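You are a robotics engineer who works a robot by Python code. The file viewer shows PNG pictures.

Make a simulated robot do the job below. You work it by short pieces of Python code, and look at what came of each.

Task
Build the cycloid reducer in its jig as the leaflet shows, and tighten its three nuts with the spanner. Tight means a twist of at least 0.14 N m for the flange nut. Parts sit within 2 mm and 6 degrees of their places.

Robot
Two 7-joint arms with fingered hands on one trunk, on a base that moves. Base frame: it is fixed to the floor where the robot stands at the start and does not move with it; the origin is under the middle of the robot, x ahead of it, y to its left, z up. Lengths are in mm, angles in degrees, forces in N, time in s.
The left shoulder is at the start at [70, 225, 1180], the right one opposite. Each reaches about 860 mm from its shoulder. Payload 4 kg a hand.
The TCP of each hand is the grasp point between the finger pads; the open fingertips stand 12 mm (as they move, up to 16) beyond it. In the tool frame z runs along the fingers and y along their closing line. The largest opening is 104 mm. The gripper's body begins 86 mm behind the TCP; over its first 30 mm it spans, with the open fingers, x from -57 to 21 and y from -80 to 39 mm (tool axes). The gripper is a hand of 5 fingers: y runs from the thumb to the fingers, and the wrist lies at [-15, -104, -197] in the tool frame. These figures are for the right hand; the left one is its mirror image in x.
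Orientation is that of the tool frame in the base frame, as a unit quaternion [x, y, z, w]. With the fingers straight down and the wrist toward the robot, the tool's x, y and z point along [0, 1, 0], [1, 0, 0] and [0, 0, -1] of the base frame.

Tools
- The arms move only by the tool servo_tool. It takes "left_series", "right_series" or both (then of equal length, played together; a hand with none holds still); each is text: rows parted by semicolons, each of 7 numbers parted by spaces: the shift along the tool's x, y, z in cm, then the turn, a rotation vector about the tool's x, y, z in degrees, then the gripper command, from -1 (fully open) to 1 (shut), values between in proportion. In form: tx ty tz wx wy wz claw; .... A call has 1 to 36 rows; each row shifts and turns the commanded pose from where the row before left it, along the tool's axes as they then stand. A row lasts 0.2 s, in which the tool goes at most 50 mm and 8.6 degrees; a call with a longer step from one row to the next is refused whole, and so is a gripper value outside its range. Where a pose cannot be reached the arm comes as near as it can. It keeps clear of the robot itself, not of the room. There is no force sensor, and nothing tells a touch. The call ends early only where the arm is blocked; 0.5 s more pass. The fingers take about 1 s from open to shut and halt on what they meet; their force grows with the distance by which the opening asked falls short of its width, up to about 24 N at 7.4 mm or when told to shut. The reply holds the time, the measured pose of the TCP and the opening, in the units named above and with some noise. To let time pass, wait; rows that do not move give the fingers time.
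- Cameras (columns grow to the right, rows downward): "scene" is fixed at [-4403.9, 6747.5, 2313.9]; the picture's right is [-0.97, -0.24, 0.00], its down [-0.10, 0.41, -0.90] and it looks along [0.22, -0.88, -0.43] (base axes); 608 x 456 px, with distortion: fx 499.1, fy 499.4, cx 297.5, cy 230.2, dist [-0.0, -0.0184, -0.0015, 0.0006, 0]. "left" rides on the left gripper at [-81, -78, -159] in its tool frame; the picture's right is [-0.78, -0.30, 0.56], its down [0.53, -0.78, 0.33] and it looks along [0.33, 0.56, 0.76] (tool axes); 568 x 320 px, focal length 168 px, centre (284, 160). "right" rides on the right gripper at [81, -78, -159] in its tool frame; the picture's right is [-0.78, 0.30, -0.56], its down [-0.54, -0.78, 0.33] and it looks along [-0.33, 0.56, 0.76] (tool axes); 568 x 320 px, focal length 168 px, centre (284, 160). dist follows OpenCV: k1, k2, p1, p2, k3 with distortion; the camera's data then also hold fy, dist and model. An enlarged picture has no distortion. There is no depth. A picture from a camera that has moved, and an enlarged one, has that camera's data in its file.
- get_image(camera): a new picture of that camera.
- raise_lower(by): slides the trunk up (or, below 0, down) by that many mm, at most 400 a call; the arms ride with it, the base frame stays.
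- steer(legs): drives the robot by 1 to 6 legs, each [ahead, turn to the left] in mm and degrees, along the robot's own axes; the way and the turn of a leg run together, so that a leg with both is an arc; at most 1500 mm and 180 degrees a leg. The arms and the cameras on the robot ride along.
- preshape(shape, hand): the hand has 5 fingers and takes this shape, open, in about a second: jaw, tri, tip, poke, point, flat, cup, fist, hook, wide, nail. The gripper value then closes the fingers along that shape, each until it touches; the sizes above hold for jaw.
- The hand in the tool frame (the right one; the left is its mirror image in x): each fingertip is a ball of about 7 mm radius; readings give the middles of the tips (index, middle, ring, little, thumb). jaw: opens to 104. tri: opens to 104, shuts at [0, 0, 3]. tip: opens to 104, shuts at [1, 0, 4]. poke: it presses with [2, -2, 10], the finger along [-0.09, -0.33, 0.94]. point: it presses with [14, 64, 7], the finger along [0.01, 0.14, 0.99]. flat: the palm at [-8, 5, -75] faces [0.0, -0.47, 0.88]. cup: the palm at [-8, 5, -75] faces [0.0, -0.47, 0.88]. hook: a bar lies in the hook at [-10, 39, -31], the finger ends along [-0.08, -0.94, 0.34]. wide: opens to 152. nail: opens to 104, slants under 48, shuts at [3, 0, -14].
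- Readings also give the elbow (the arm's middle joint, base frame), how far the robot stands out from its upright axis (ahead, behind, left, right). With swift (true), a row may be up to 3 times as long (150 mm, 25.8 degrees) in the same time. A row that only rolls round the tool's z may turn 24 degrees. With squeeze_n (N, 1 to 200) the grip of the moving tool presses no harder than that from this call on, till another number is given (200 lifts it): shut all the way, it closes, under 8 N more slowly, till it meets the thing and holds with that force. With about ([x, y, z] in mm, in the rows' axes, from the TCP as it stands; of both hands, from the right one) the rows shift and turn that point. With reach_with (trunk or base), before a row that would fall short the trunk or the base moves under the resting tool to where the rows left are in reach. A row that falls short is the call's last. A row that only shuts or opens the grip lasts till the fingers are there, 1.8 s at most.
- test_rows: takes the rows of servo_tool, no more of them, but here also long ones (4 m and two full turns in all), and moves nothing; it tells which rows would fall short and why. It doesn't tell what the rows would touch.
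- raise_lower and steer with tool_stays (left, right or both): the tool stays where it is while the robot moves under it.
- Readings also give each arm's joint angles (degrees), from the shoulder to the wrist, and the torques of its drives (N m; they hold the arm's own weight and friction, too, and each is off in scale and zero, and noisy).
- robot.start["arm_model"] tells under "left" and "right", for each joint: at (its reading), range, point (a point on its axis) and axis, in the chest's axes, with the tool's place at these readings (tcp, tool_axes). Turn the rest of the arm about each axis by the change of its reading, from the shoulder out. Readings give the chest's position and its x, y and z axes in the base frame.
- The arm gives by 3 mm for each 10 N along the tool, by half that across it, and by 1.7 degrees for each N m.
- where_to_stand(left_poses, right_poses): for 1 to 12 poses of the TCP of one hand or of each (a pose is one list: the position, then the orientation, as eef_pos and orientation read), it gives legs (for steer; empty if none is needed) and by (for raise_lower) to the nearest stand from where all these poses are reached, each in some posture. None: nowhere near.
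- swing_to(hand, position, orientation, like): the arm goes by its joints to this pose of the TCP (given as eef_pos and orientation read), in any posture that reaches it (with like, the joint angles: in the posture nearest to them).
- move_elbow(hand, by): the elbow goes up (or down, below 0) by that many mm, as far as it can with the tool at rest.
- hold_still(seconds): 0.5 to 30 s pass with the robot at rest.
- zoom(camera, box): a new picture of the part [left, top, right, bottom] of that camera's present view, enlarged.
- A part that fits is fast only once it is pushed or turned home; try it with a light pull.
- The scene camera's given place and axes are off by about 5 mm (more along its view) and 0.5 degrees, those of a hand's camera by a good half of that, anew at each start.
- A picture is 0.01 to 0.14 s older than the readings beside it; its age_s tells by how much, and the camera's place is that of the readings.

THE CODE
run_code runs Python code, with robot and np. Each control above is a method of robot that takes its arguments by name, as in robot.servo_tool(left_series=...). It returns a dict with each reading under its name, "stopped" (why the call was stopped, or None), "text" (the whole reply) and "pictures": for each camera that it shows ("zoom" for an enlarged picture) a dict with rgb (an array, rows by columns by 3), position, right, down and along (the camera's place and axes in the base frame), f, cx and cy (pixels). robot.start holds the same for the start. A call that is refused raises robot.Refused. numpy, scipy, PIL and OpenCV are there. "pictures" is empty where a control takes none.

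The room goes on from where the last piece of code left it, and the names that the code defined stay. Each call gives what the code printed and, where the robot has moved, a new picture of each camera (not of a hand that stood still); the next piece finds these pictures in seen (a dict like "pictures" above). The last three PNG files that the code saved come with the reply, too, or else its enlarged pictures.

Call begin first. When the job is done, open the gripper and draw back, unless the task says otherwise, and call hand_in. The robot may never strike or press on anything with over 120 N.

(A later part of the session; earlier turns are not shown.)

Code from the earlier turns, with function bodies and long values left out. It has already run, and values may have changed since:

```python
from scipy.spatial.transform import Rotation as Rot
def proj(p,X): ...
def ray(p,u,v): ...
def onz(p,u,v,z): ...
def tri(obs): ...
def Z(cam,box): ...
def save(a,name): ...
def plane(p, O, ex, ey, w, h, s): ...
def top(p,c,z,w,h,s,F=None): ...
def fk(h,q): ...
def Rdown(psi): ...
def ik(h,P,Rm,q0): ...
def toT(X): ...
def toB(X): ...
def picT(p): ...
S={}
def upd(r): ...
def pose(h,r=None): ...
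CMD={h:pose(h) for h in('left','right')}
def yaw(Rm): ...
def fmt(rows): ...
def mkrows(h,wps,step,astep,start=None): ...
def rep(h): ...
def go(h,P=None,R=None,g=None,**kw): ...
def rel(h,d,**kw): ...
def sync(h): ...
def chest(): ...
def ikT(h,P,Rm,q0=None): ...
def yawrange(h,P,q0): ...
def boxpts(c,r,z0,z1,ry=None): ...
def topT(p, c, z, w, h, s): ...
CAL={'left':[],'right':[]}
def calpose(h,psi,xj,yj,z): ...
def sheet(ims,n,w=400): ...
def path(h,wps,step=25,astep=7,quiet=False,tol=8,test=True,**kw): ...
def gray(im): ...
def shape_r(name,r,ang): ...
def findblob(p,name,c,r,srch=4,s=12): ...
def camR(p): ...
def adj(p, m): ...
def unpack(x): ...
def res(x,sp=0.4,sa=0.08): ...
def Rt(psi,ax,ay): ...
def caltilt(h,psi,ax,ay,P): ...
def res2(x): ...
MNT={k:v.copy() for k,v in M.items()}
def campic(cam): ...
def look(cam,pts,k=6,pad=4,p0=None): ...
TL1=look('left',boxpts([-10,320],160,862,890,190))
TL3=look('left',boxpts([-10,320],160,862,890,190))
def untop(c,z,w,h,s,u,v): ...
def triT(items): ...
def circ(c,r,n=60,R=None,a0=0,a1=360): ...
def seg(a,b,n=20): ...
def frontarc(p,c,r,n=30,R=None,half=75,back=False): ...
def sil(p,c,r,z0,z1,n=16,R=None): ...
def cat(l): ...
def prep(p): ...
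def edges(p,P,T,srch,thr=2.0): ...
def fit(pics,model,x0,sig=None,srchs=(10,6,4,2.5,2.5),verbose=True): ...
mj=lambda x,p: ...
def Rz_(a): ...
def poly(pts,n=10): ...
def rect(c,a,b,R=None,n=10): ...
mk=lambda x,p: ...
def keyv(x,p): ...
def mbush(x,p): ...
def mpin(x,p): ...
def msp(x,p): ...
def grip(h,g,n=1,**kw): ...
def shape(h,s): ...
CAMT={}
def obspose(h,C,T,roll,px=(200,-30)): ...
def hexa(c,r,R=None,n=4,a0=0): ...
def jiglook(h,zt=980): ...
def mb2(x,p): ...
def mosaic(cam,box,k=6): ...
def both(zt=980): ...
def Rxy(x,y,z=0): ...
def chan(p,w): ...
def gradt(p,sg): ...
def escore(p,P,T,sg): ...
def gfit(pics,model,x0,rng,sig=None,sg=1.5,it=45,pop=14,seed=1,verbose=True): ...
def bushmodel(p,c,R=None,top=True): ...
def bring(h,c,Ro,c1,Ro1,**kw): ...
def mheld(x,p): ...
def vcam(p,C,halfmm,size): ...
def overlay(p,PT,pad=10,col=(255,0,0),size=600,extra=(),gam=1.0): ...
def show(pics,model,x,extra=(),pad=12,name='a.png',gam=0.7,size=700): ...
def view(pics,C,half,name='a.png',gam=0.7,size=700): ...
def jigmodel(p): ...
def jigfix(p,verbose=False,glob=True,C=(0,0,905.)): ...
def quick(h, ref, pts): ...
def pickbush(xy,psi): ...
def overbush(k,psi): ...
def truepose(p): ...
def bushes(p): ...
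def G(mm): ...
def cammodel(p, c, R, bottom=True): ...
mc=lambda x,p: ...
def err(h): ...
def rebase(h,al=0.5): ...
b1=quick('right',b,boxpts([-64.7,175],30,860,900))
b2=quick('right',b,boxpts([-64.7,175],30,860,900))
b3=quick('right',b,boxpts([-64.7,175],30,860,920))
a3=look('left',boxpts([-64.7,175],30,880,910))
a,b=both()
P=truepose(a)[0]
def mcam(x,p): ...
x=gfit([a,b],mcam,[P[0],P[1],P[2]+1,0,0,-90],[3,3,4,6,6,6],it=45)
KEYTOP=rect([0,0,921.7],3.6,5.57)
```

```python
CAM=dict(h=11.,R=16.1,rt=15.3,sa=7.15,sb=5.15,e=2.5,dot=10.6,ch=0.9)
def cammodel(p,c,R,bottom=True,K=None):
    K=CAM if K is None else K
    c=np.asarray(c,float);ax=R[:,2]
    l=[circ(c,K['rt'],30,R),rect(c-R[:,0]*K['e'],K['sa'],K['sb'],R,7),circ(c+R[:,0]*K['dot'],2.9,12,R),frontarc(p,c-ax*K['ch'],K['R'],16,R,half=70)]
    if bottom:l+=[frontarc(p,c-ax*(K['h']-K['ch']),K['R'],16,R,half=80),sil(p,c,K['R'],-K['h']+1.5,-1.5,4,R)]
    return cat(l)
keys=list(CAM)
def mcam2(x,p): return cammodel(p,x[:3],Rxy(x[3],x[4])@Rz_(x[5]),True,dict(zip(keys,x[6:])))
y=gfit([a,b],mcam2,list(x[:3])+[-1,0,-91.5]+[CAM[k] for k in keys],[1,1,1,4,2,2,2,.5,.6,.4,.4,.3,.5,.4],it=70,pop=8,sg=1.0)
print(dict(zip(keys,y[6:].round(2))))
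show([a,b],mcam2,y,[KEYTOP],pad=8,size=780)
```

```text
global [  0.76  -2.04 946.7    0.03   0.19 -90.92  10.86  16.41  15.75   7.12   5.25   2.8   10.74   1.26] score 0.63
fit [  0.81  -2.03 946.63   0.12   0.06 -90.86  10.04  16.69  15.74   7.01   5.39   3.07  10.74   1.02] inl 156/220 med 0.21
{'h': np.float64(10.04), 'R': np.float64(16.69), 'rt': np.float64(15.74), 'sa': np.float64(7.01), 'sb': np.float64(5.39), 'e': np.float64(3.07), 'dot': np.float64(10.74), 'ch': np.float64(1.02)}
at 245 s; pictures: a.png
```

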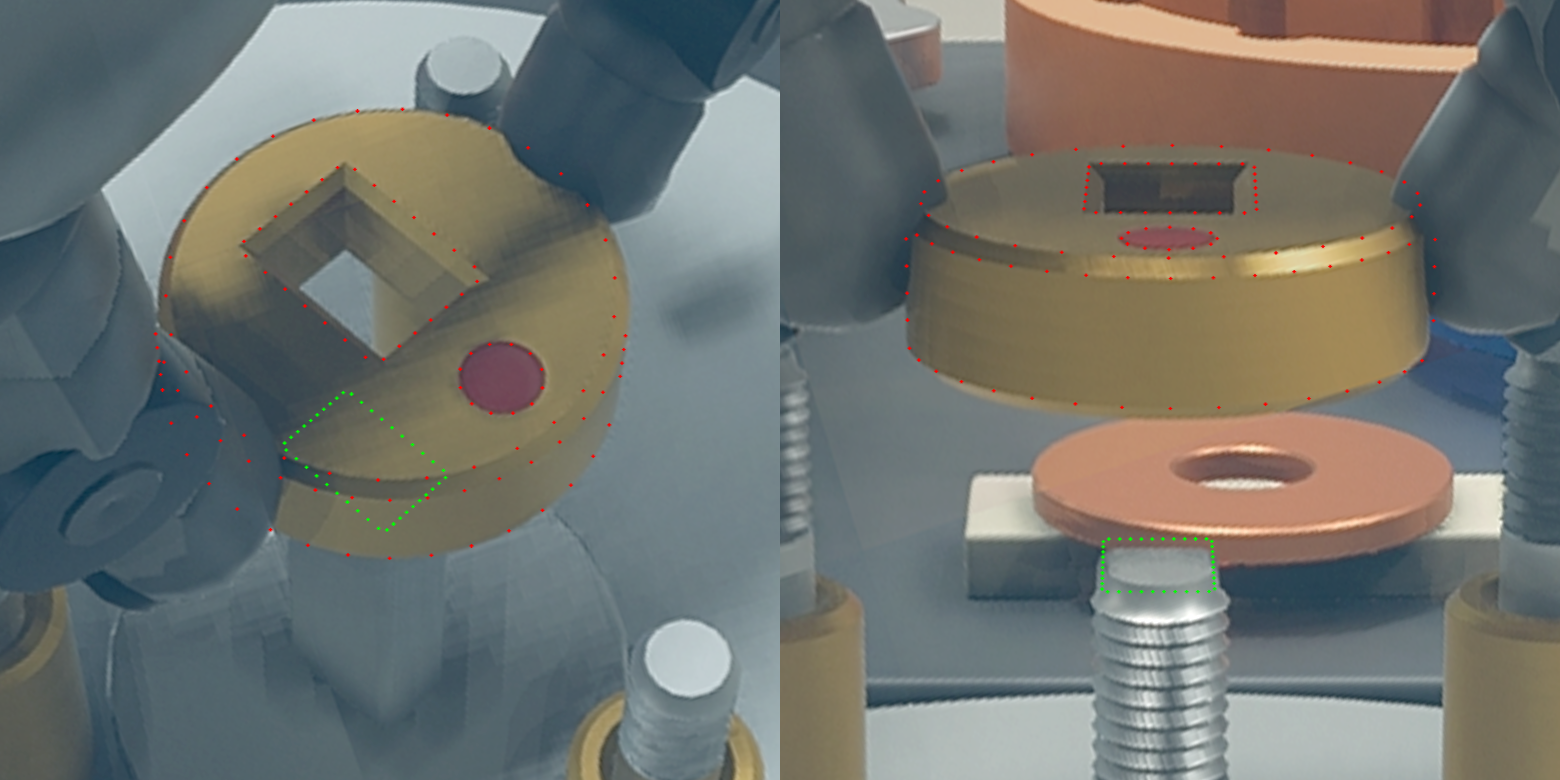

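```python
CAM=dict(h=10.,R=16.7,rt=15.72,sa=7.1,sb=5.3,e=3.0,dot=10.74,ch=1.0)
bring('left',y[:3],Rxy(y[3],y[4])@Rz_(y[5]),[0,-3,934.5],Rz_(-90),step=4,astep=2)
a,b=both()
x=gfit([a,b],mcam,[0,-3,934.5,0,0,-90],[2,2,2,3,3,3],it=30)
show([a,b],mcam,x,[KEYTOP],pad=18)
```

```text
left P [  0.8  -3.6 937.2] yaw 0.1 err [ 1.6 -0.1 -0.7] [-0.   0.3  0.2] open 27.0 q [95, 15, -117, 105, 48, -69, 106]
fix [-0.4   0.45 -0.86  0.05  0.15 -0.03] 0.76 [-1.12 -1.42  0.57  0.03  0.05  0.1 ] 0.68
global [  0.6   -3.08 934.14   0.07   0.1  -90.07] score 0.53
fit [  0.6   -3.03 934.13   0.13   0.25 -89.98] inl 159/220 med 0.17
at 246 s; pictures: scene, left, a.png
```

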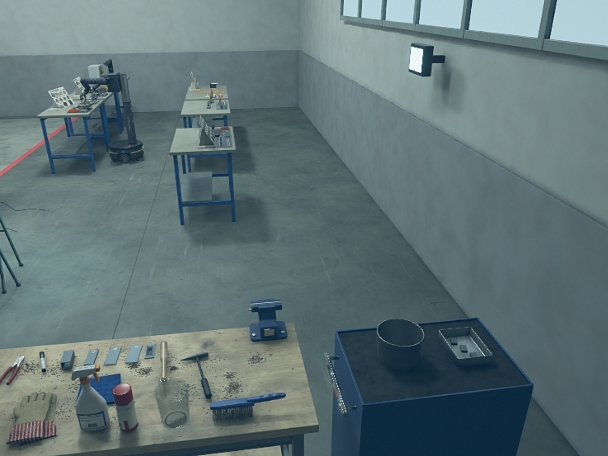

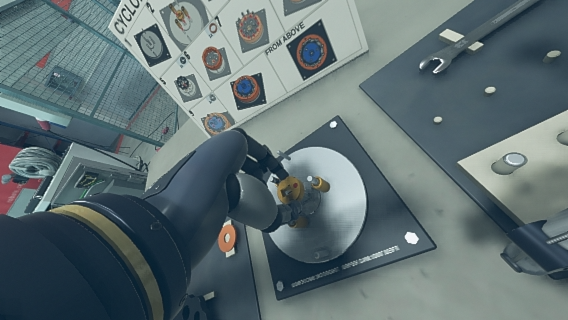

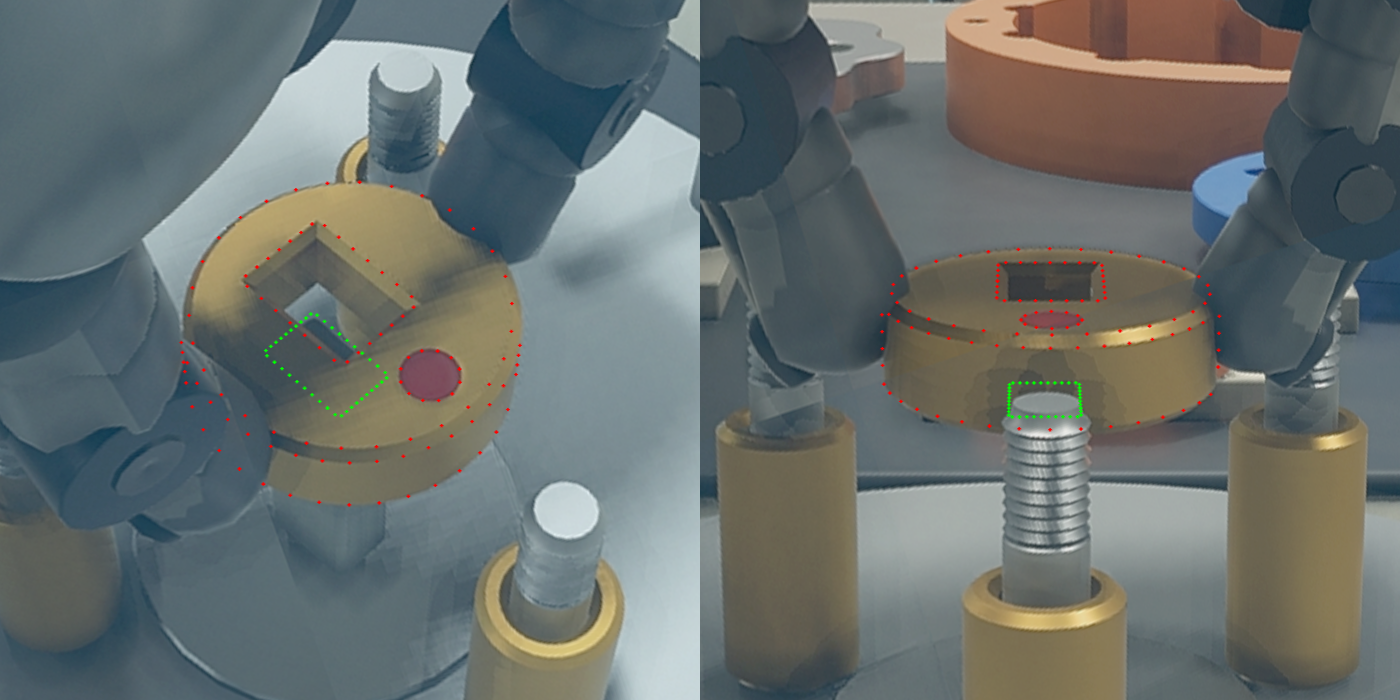

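```python
rel('left',[-0.5,0,-1],step=2,quiet=True);rel('left',[0,0,-12],step=2.5)
a1=quick('left',a,boxpts([0,0],35,885,945));b1=quick('right',b,boxpts([0,0],35,885,945))
x=gfit([a1,b1],mcam,[0,-3,921,0,0,-90],[2,2,4,5,5,3],it=25)
show([a1,b1],mcam,x,[KEYTOP],pad=22)
```

```text
left P [ -0.7  -2.1 923.9] yaw -0.1 err [ 0.6  1.4 -1. ] [ 0.  -0.   0.1] open 27.2 q [93, 14, -117, 104, 46, -69, 107]
global [ -0.73  -3.53 921.04   0.86   0.68 -90.89] score 0.48
fit [ -0.94  -3.55 921.19   1.1    0.97 -89.75] inl 125/220 med 0.36
at 248 s; pictures: scene, left, a.png
```

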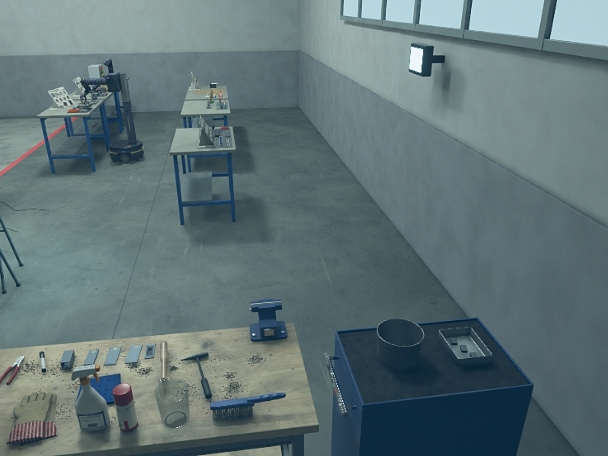

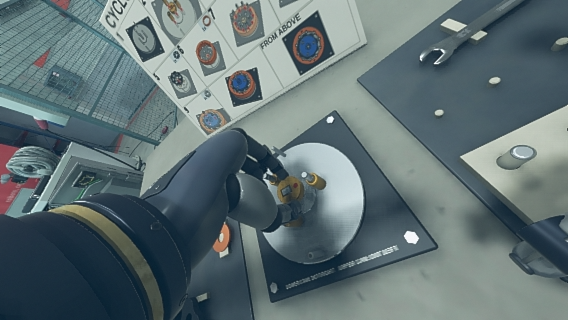

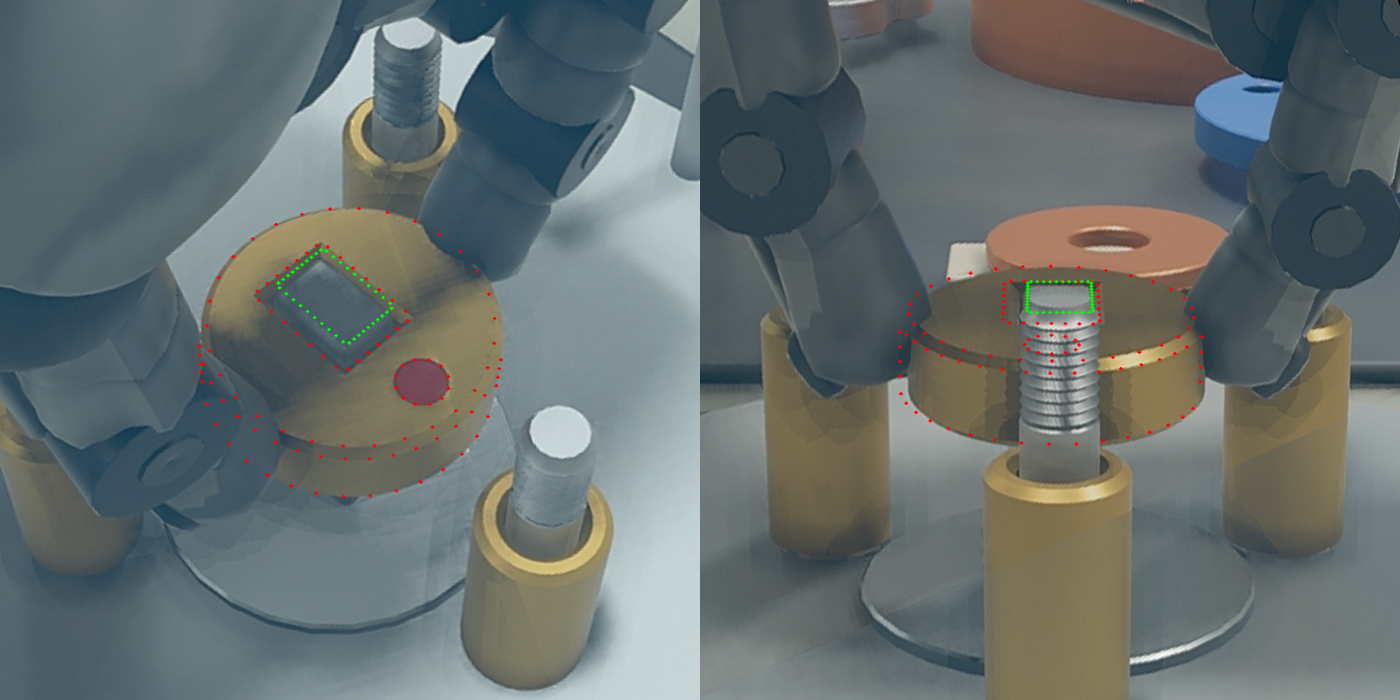

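```python
rel('left',[0,0,-23.3],step=4)
grip('left',G(41),3)
rel('left',[0,0,70],step=10)
go('left',[-40,130,990],0)
a,b=both(930)
x=gfit([a,b],mcam,[0,-3,897,0,0,-90],[2,2,4,3,3,3],it=25)
show([a,b],mcam,x,[KEYTOP],pad=35)
go('left',[-40,400,1010],0);rebase('left')
D1=look('left',boxpts([-95,350],70,870,886,140))
save(topT(D1,[-95,350],883,270,150,5.5),'b.png')
```

```text
left P [ -0.7  -4.3 904.5] yaw -0.2 err [ 0.6 -0.8  2.9] [ 0.4 -0.7 -0. ] open 26.8 q [91, 14, -118, 103, 43, -69, 108]
left P [ -0.3  -2.7 970.9] yaw -0.1 err [ 1.   0.8 -0.7] [ 0.1 -0.1  0.1] open 40.9 q [98, 16, -114, 107, 52, -71, 104]
left P [-39.8 129.3 989. ] yaw -0.1 err [ 0.2 -0.7 -1. ] [-0.1 -0.2 -0.1] open 40.9 q [104, 41, -121, 127, 45, -68, 100]
fix [ 0.35 -0.67  0.23 -0.21 -0.08 -0.05] 0.95 [-1.26 -0.97  0.92  0.04  0.04  0.13] 0.75
global [  0.01  -3.04 897.01  -1.47  -0.31 -91.34] score 0.50
fit [ -0.05  -3.   897.28  -0.32  -0.26 -91.46] inl 118/220 med 0.45
left P [ -39.2  399.5 1009.1] yaw 0.1 err [ 0.8 -0.5 -0.9] [-0.  -0.2  0.1] open 40.9 q [109, 88, -118, 118, 63, -51, 40]
at 258 s; pictures: scene, left, a.png, b.png
```

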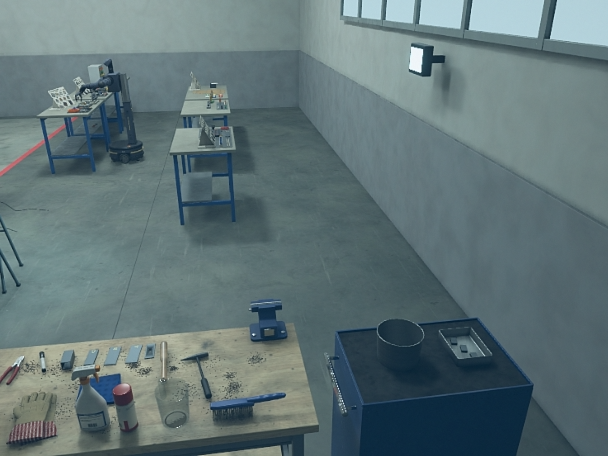

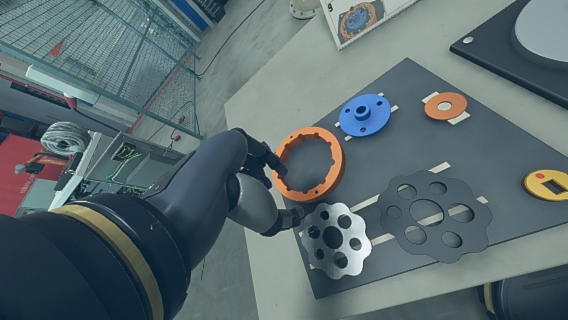

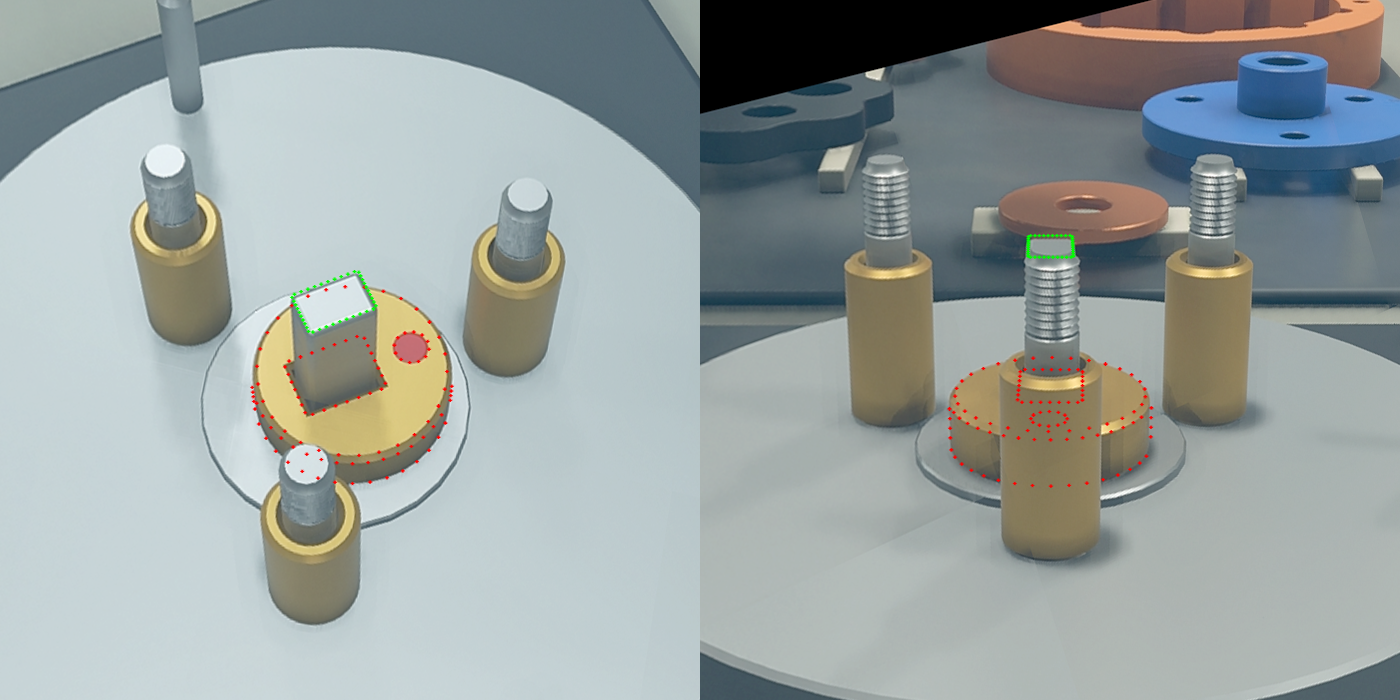

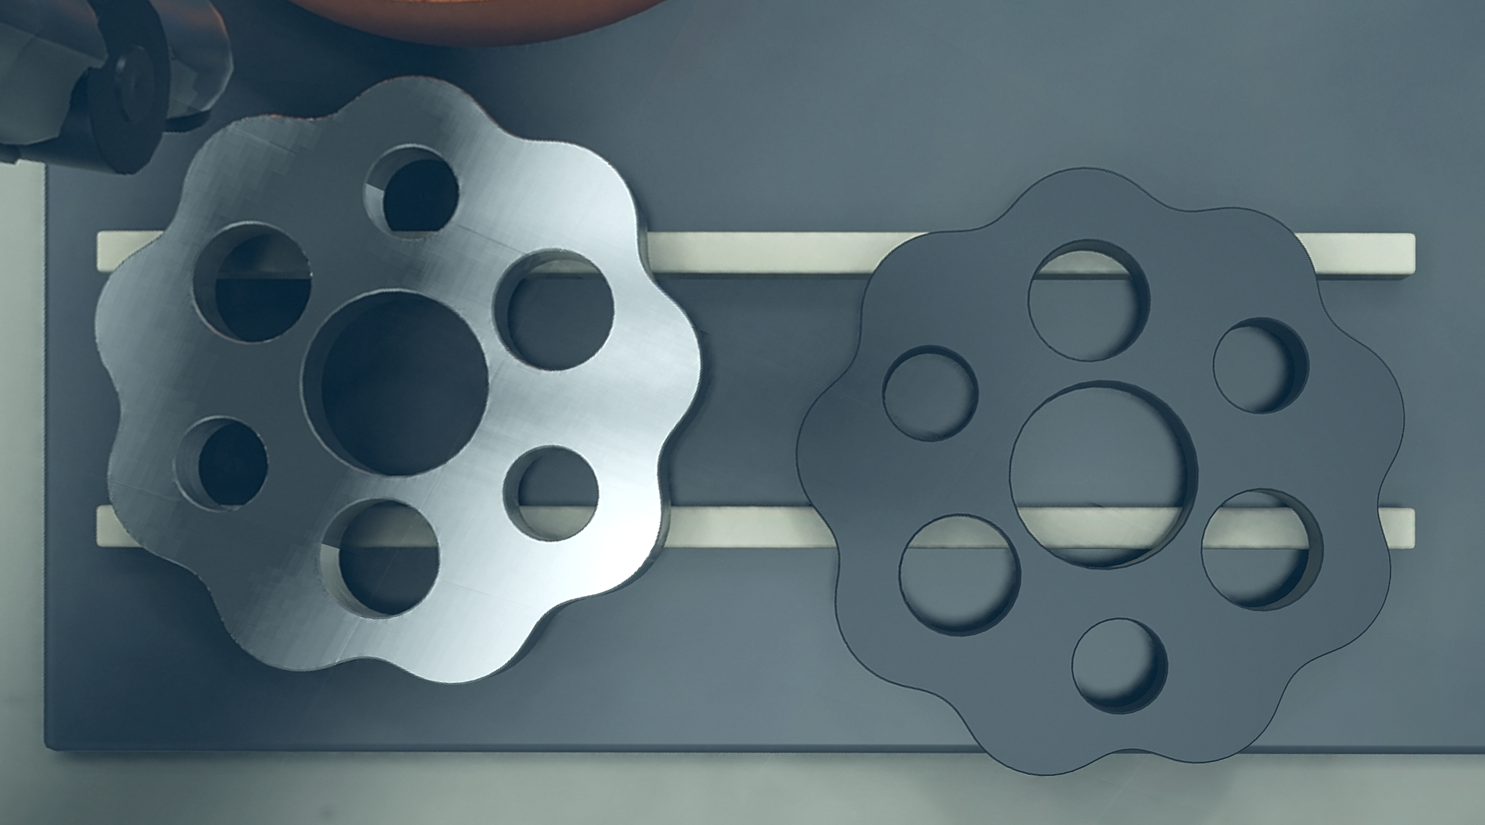

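```python
DISC=dict(Rp=59.,rr=6.2,rc=17.1,rb=11.,rs=8.6,Rs=35.,h=10.)
def profile(K,n=108):
    t=np.linspace(0,2*np.pi,n,endpoint=False);e=3.0
    def c(t):
        x=K['Rp']*np.cos(t)-e*np.cos(10*t);y=K['Rp']*np.sin(t)-e*np.sin(10*t)
        dx=-K['Rp']*np.sin(t)+10*e*np.sin(10*t);dy=K['Rp']*np.cos(t)-10*e*np.cos(10*t);m=np.hypot(dx,dy)
        return np.stack([x-K['rr']*dy/m,y+K['rr']*dx/m,0*t],1),np.stack([dx/m,dy/m,0*t],1)
    return c(t)
def discmodel(p,c,R,black,K=None,bottom=False):
    # c: centre of top face; R x-axis toward a big hole
    K=DISC if K is None else K;c=np.asarray(c,float)
    P,T=profile(K);Rp=R@Rz_(20 if black else 0);P=P@Rp.T+c;T=T@Rp.T
    l=[(P,T),circ(c,K['rc'],30,R)]
    for k in range(3):
        l.append(circ(c+R@Rz_(120*k)@[32,0,0],K['rb'],20,R));l.append(circ(c+R@Rz_(120*k+60)@[K['Rs'],0,0],K['rs'],16,R))
    if bottom:
        d=p['position']-c;az=np.arctan2(d[1],d[0]);ang=np.arctan2(*(P-c)[:,1::-1].T)
        i=np.argsort(-np.cos(ang-az))[:36];i.sort();l.append((P[i]-R[:,2]*K['h'],T[i]))
    return cat(l)
kd=['Rp','rr','rc','rb','rs','Rs']
for blk,x0 in((False,[-89.4,413.2,-65.6]),(True,[-106.2,284.3,4.9])):
    md=lambda x,p:discmodel(p,[x[0],x[1],883.3],Rz_(x[2]),blk,dict(DISC,**dict(zip(kd,x[3:]))))
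    y=fit([D1],md,x0+[DISC[k] for k in kd],sig=[3,3,3,1,.3,1,1,1,1])
    if blk:xbk=y
    else:xsv=y
RING=dict(Ro=78.,Ri=60.5,Rp=59.5,rp=6.4,rh=3.3,h=28.)
def ringmodel(p,c,R,K=None,bottom=False):
    K=RING if K is None else K;c=np.asarray(c,float)
    l=[circ(c,K['Ro'],60,R)]+[circ(c+R@[s*70.2,0,0],K['rh'],12,R) for s in(-1,1)]
    for k in range(10):
        l.append(circ(c,K['Ri'],5,R,36*k-9,36*k+12));l.append(circ(c+R@Rz_(18+36*k)@[K['Rp'],0,0],K['rp'],7,R,18+36*k-60,18+36*k+80))
    if bottom:l.append(frontarc(p,c-R[:,2]*K['h'],K['Ro'],40,R,half=65))
    return cat(l)
kr=['Ro','Ri','Rp','rp','rh']
mr=lambda x,p:ringmodel(p,[x[0],x[1],x[2]],Rz_(x[3]),dict(RING,**dict(zip(kr,x[4:]))))
xr=fit([TL1,TL3],mr,[55.6,404.2,891.7,0]+[RING[k] for k in kr])
save(sheet([overlay(D1,md(y,D1),size=780),overlay(TL1,mr(xr,TL1),size=780)],2,780),'a.png')
go('left',[-20,90,1000],0)
shape('left','wide');ims=[]
for g in(-1,-0.6,-0.35):
    grip('left',g,2);print(g,S['left_opening'],S['left_fingertips'])
    P=truepose(campic('left'))[0];q=look('right',boxpts(P,40,P[2]-20,P[2]+90,40)+[P+[110,0,0],P+[-110,0,0]]);ims.append(plane(q,P+[-120,0,100],[1,0,0],[0,0,-1],240,130,3.2))
save(sheet(ims,2,768),'b.png')
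```

```text
fit [-89.64 413.29 -65.12  59.08   6.23  16.77  10.96   8.5   34.55] inl 198/246 med 0.40
fit [-106.3   284.47    4.81   59.37    6.24   17.24   11.11    8.81   34.81] inl 225/246 med 0.17
fit [ 55.45 404.24 891.65   0.01  77.75  61.02  59.84   6.45   3.27] inl 371/408 med 0.36
left P [ -19.1   89.6 1000.2] yaw 0.1 err [ 0.9 -0.4  0.2] [0.1 0.1 0.1] open 40.9 q [101, 34, -112, 121, 50, -73, 97]
-1 152.0 [[-6.5, 82.4, -14.8], [11.3, 83.1, -11.9], [27.4, 83.0, -17.0], [45.0, 75.0, -35.2], [0.2, -83.2, -15.4]]
-0.6 123.4 [[-6.8, 67.5, -3.0], [10.6, 67.5, -2.1], [27.1, 68.8, -5.0], [42.7, 64.6, -25.5], [0.1, -68.2, -2.5]]
-0.35 101.0 [[-6.3, 57.1, 3.3], [10.9, 58.8, 3.6], [26.8, 58.9, 0.1], [43.5, 55.3, -18.6], [0.5, -59.3, 1.3]]
at 266 s; pictures: scene, left, a.png, b.png
```

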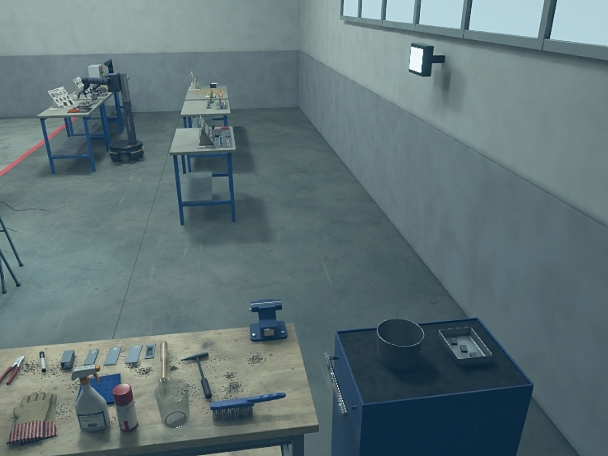

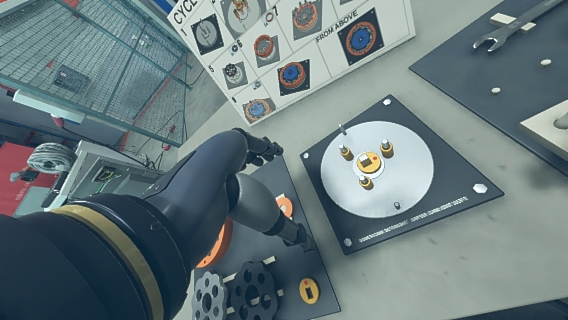

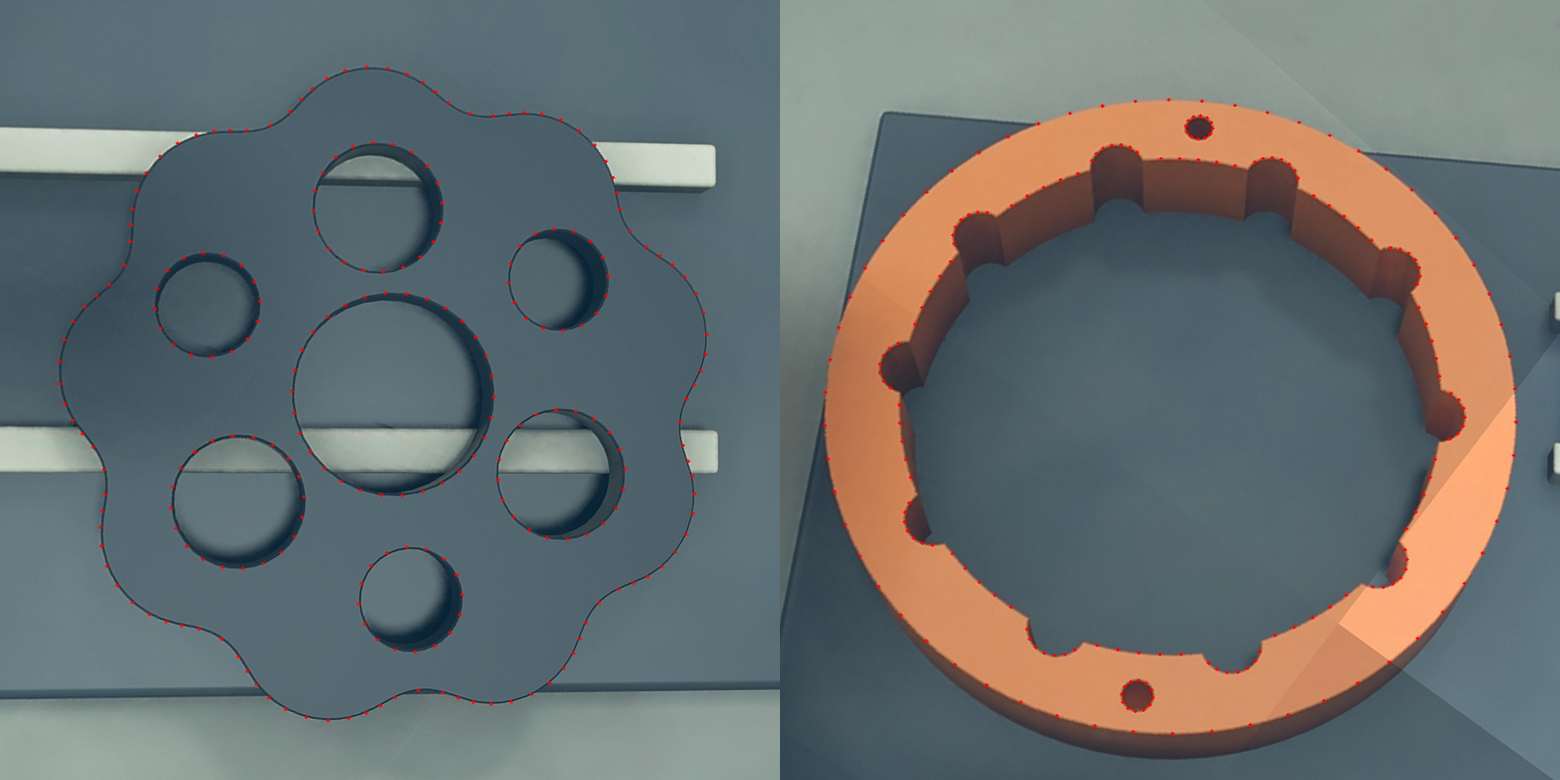

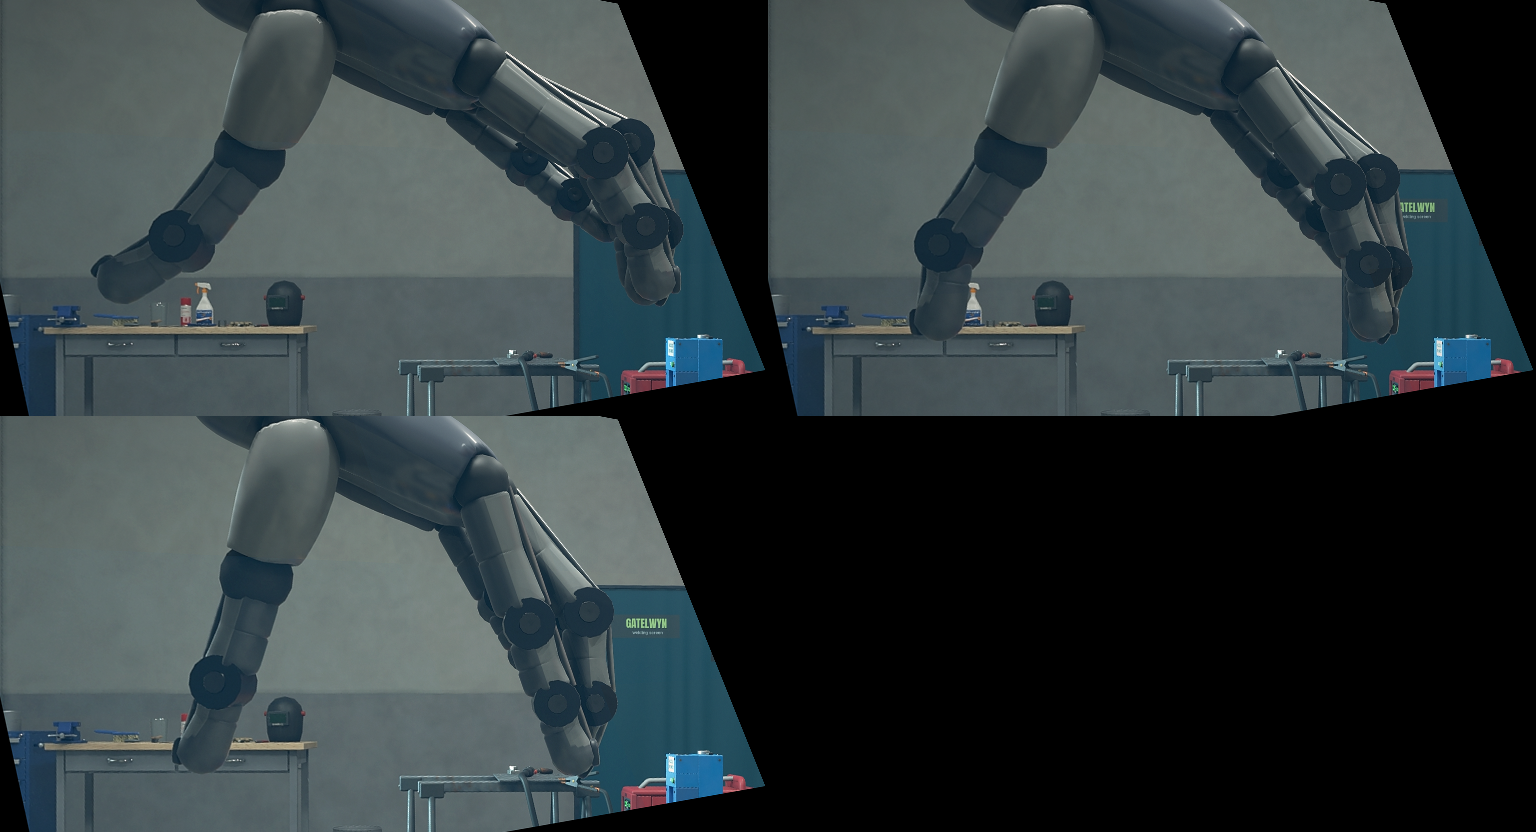

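```python
DISC=dict(Rp=59.3,rr=6.24,rc=17.2,rb=11.1,rs=8.75,Rs=34.8,h=10.)
def GW(mm): return 1-2*mm/152.
Rm=Rdown(34.9);c=np.array([-89.6,413.3,0]);P=c-Rm@[1.3,-1.9,0]
path('left',[([-50,300,990],Rdown(15),GW(118)),(P+[0,0,960],Rm,GW(118)),(P+[0,0,912],Rm,GW(118))]);print(rebase('left'))
print(S['left_opening'],S['left_fingertips'])
a=look('left',boxpts(c,70,872,905))
md=lambda x,p:discmodel(p,[x[0],x[1],883.4],Rz_(x[2]),False)
x=gfit([a],md,[-89.6,413.3,-65.1],[4,4,3],it=15);print(truepose(a)[0],CMD['left'][0])
show([a],md,x,pad=25,size=900)
```

```text
left P [-88.1 414.7 910.7] yaw 34.8 err [-0.8  1.3 -1.3] [-0.1 -0.1 -0.1] open 113.7 q [91, 83, -121, 124, 31, -64, 98]
[-2.08 -0.08  0.71]
113.7 [[-6.2, 62.6, 1.3], [10.4, 65.4, 0.0], [26.4, 67.3, -3.9], [43.1, 64.8, -23.7], [-0.5, -65.4, -2.1]]
global [-90.5  414.09 -65.05] score 0.61
fit [-90.39 414.22 -65.09] inl 150/246 med 0.55
[-89.38 413.24 912.71] [-88.34 413.28 912.36]
at 269 s; pictures: scene, left, a.png
```

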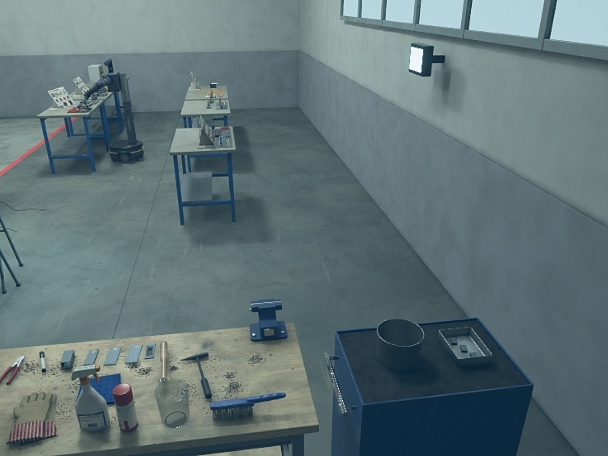

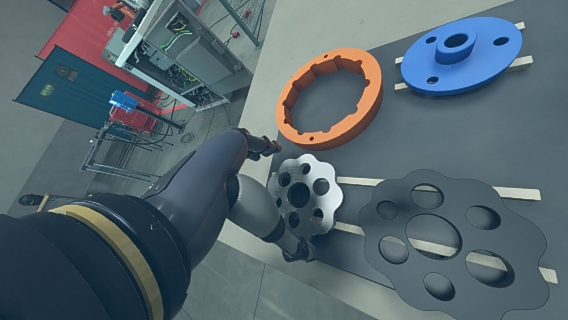

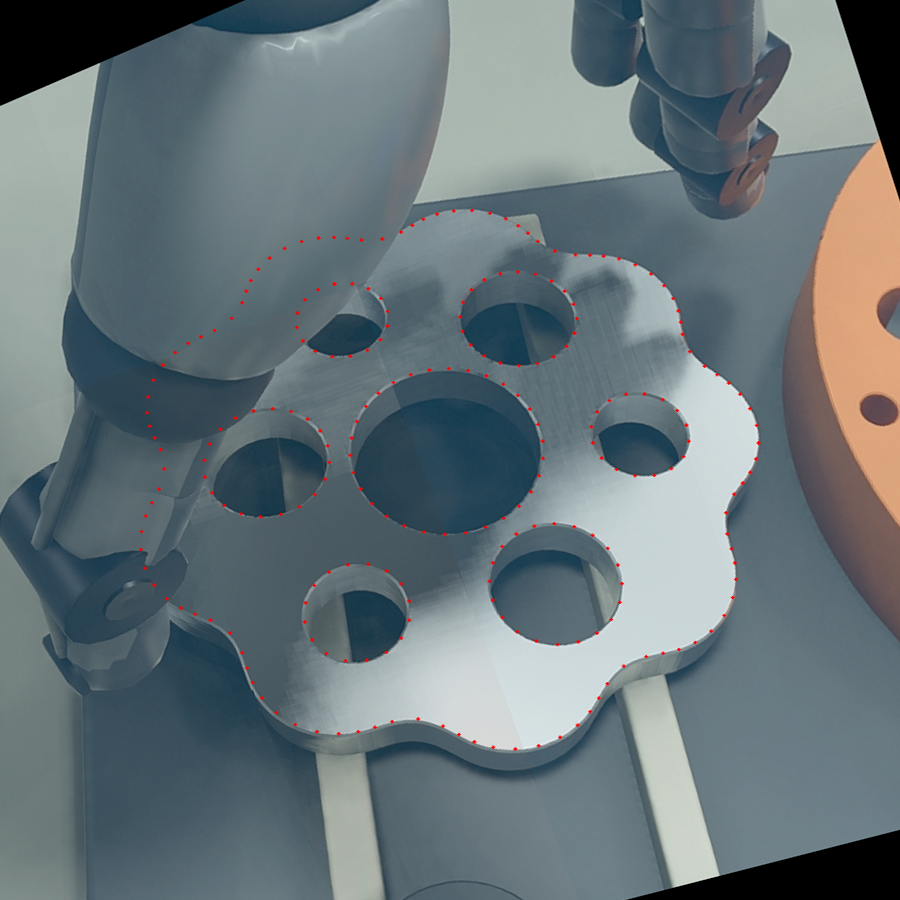

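```python
Pt,Rt_=truepose(a);P=np.array([x[0],x[1],880.])-Rm@[1.3,-1.9,0];d=P-Pt
grip('left',GW(125),2);print(S['left_opening'],S['left_fingertips'])
rel('left',[d[0],d[1],d[2]+12],step=8,quiet=True);rel('left',[0,0,-12],step=4)
grip('left',GW(112));print(S['left_fingertips'])
grip('left',1,2,squeeze_n=16);print(S['left_opening'],S['left_fingertips'])
a0=look('left',boxpts(c,70,872,905))
rel('left',[0,0,20],step=5);print(S['left_opening'],S['left_fingertips'])
a=look('left',boxpts(c,70,880,915))
mdisc=lambda x,p:discmodel(p,x[:3],Rxy(x[3],x[4])@Rz_(x[5]),False,bottom=True)
x=gfit([a],mdisc,[-90,414,903.4,0,0,-65.1],[4,4,5,5,5,4],it=35);print(truepose(a)[0],CMD['left'][0])
save(sheet([vcam(a0,c+[0,0,883],80,780)['rgb'],overlay(a,mdisc(x,a),pad=22,size=780)],2,780),'a.png')
```

```text
120.0 [[-5.6, 65.6, 0.1], [11.0, 69.6, -2.5], [26.7, 70.3, -4.9], [42.7, 66.4, -25.6], [-0.9, -69.7, -4.3]]
left P [-88.6 414.  879.5] yaw 35.3 err [-1.5 -0.3 -0.1] [-0.1  0.1  0.5] open 120.0 q [86, 80, -123, 121, 26, -62, 104]
[[-5.6, 62.0, 1.8], [11.1, 63.0, 1.9], [26.7, 63.5, -0.3], [43.2, 60.0, -20.6], [0.2, -63.9, -1.5]]
98.6 [[-6.8, 58.2, 2.4], [12.3, 56.6, 3.6], [27.0, 51.9, 0.0], [43.3, 52.1, -16.2], [0.5, -58.1, 1.7]]
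left P [-87.9 413.  900.1] yaw 35.3 err [-0.9 -1.3  0.5] [0.  0.1 0.5] open 49.9 q [88, 82, -121, 123, 29, -63, 100]
49.9 [[-5.1, 38.9, 5.3], [10.5, 42.3, 3.7], [28.0, 44.5, 0.4], [43.7, 46.8, -14.5], [-1.5, -25.5, 5.0]]
global [-91.61 414.39 904.33   1.76  -0.97 -68.06] score 0.09
fit [-91.65 414.19 904.93   1.37  -0.57 -67.79] inl 25/282 med 0.77
[-88.02 413.37 898.53] [-87.04 414.28 899.64]
at 282 s; pictures: scene, left, a.png
```

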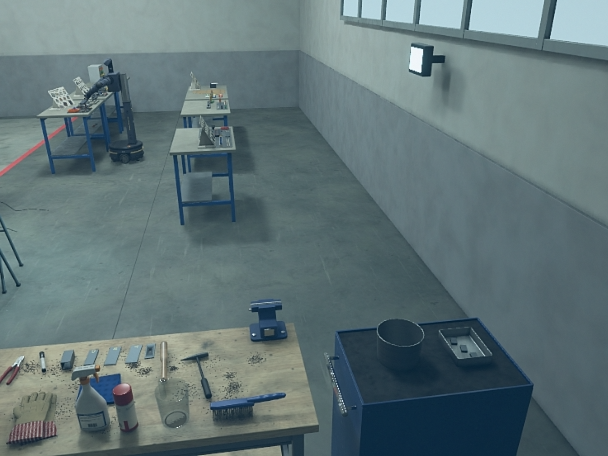

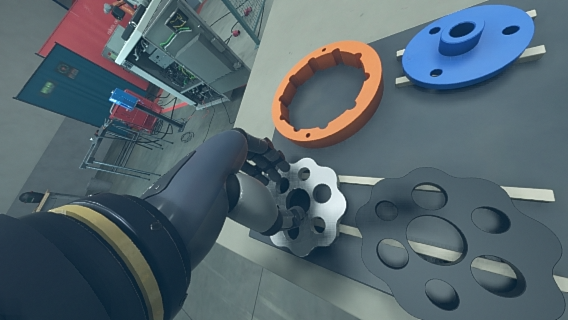

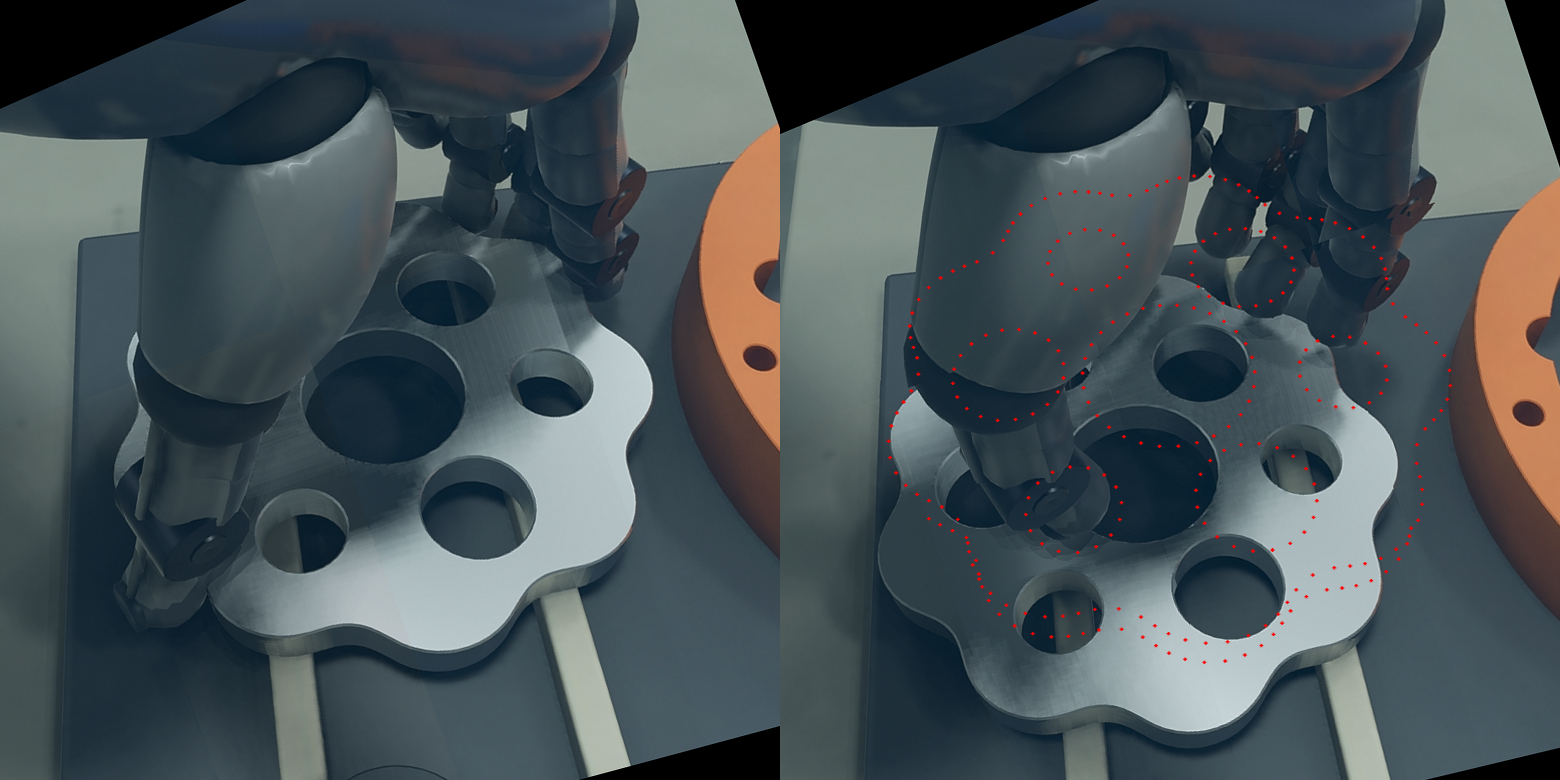

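```python
rel('left',[0,0,12],step=6,quiet=True);grip('left',GW(127),2);print(S['left_opening'],S['left_fingertips'])
a=look('left',boxpts(c,70,872,905))
x=gfit([a],md,[-90,414,-65.1],[5,5,5],it=15)
Pt,Rt_=truepose(a);P=np.array([x[0],x[1],879.])-Rm@[1.3,-1.9,0];d=P-Pt;print(d)
rel('left',[d[0],d[1],d[2]+12],step=8,quiet=True);rel('left',[0,0,-12],step=4)
ims=[]
def side():
    q=look('right',boxpts(c,70,865,930));ims.append(vcam(q,c+[0,0,895],85,780)['rgb'][190:560]);print(S['left_opening'],S['left_fingertips'],S['left_joint torques'])
grip('left',GW(112));side()
grip('left',1,2,squeeze_n=200);side()
rel('left',[0,0,3],step=1.5);side()
upd(robot.hold_still(seconds=1));side()
save(sheet(ims,2,780),'a.png')
```

```text
126.6 [[-6.4, 70.2, -3.2], [10.5, 71.3, -3.0], [27.2, 70.4, -6.6], [43.0, 66.0, -26.8], [0.0, -70.9, -4.2]]
global [-94.59 409.12 -66.68] score 0.10
fit [-94.23 409.15 -67.46] inl 21/246 med 0.58
[ -4.02  -4.62 -31.95]
left P [-91.6 408.6 879.6] yaw 35.2 err [-0.6 -1.1 -0.1] [-0.1  0.1  0.4] open 126.8 q [84, 80, -121, 122, 26, -63, 104]
113.6 [[-6.0, 58.9, 2.4], [11.1, 61.2, 2.2], [27.3, 63.4, -1.8], [41.9, 58.0, -19.9], [-0.2, -61.4, 0.1]] [7.31, 2.16, 5.74, 0.95, -0.98, -0.45, 0.08]
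97.1 [[-7.0, 56.8, 2.9], [12.0, 60.6, 3.5], [27.1, 54.9, 0.3], [43.6, 54.5, -17.7], [-0.2, -55.9, 3.8]] [6.04, 1.94, 4.67, 0.86, -0.56, -0.19, -0.02]
left P [-91.  408.7 882.5] yaw 35.3 err [ 0.1 -0.9 -0.2] [-0.2  0.1  0.5] open 97.1 q [85, 80, -121, 122, 26, -63, 103]
97.1 [[-7.0, 56.8, 2.9], [12.0, 60.6, 4.7], [27.1, 54.9, 0.3], [43.6, 54.5, -17.7], [-0.2, -55.9, 3.8]] [7.07, 1.7, 6.08, 1.38, -1.22, -0.48, 0.08]
97.1 [[-5.8, 56.0, 2.8], [12.0, 60.6, 4.7], [27.1, 54.9, 0.3], [43.6, 54.5, -17.7], [-0.2, -55.9, 3.8]] [7.42, 1.12, 6.07, 1.23, -1.05, -0.26, 0.09]
at 292 s; pictures: scene, left, a.png
```

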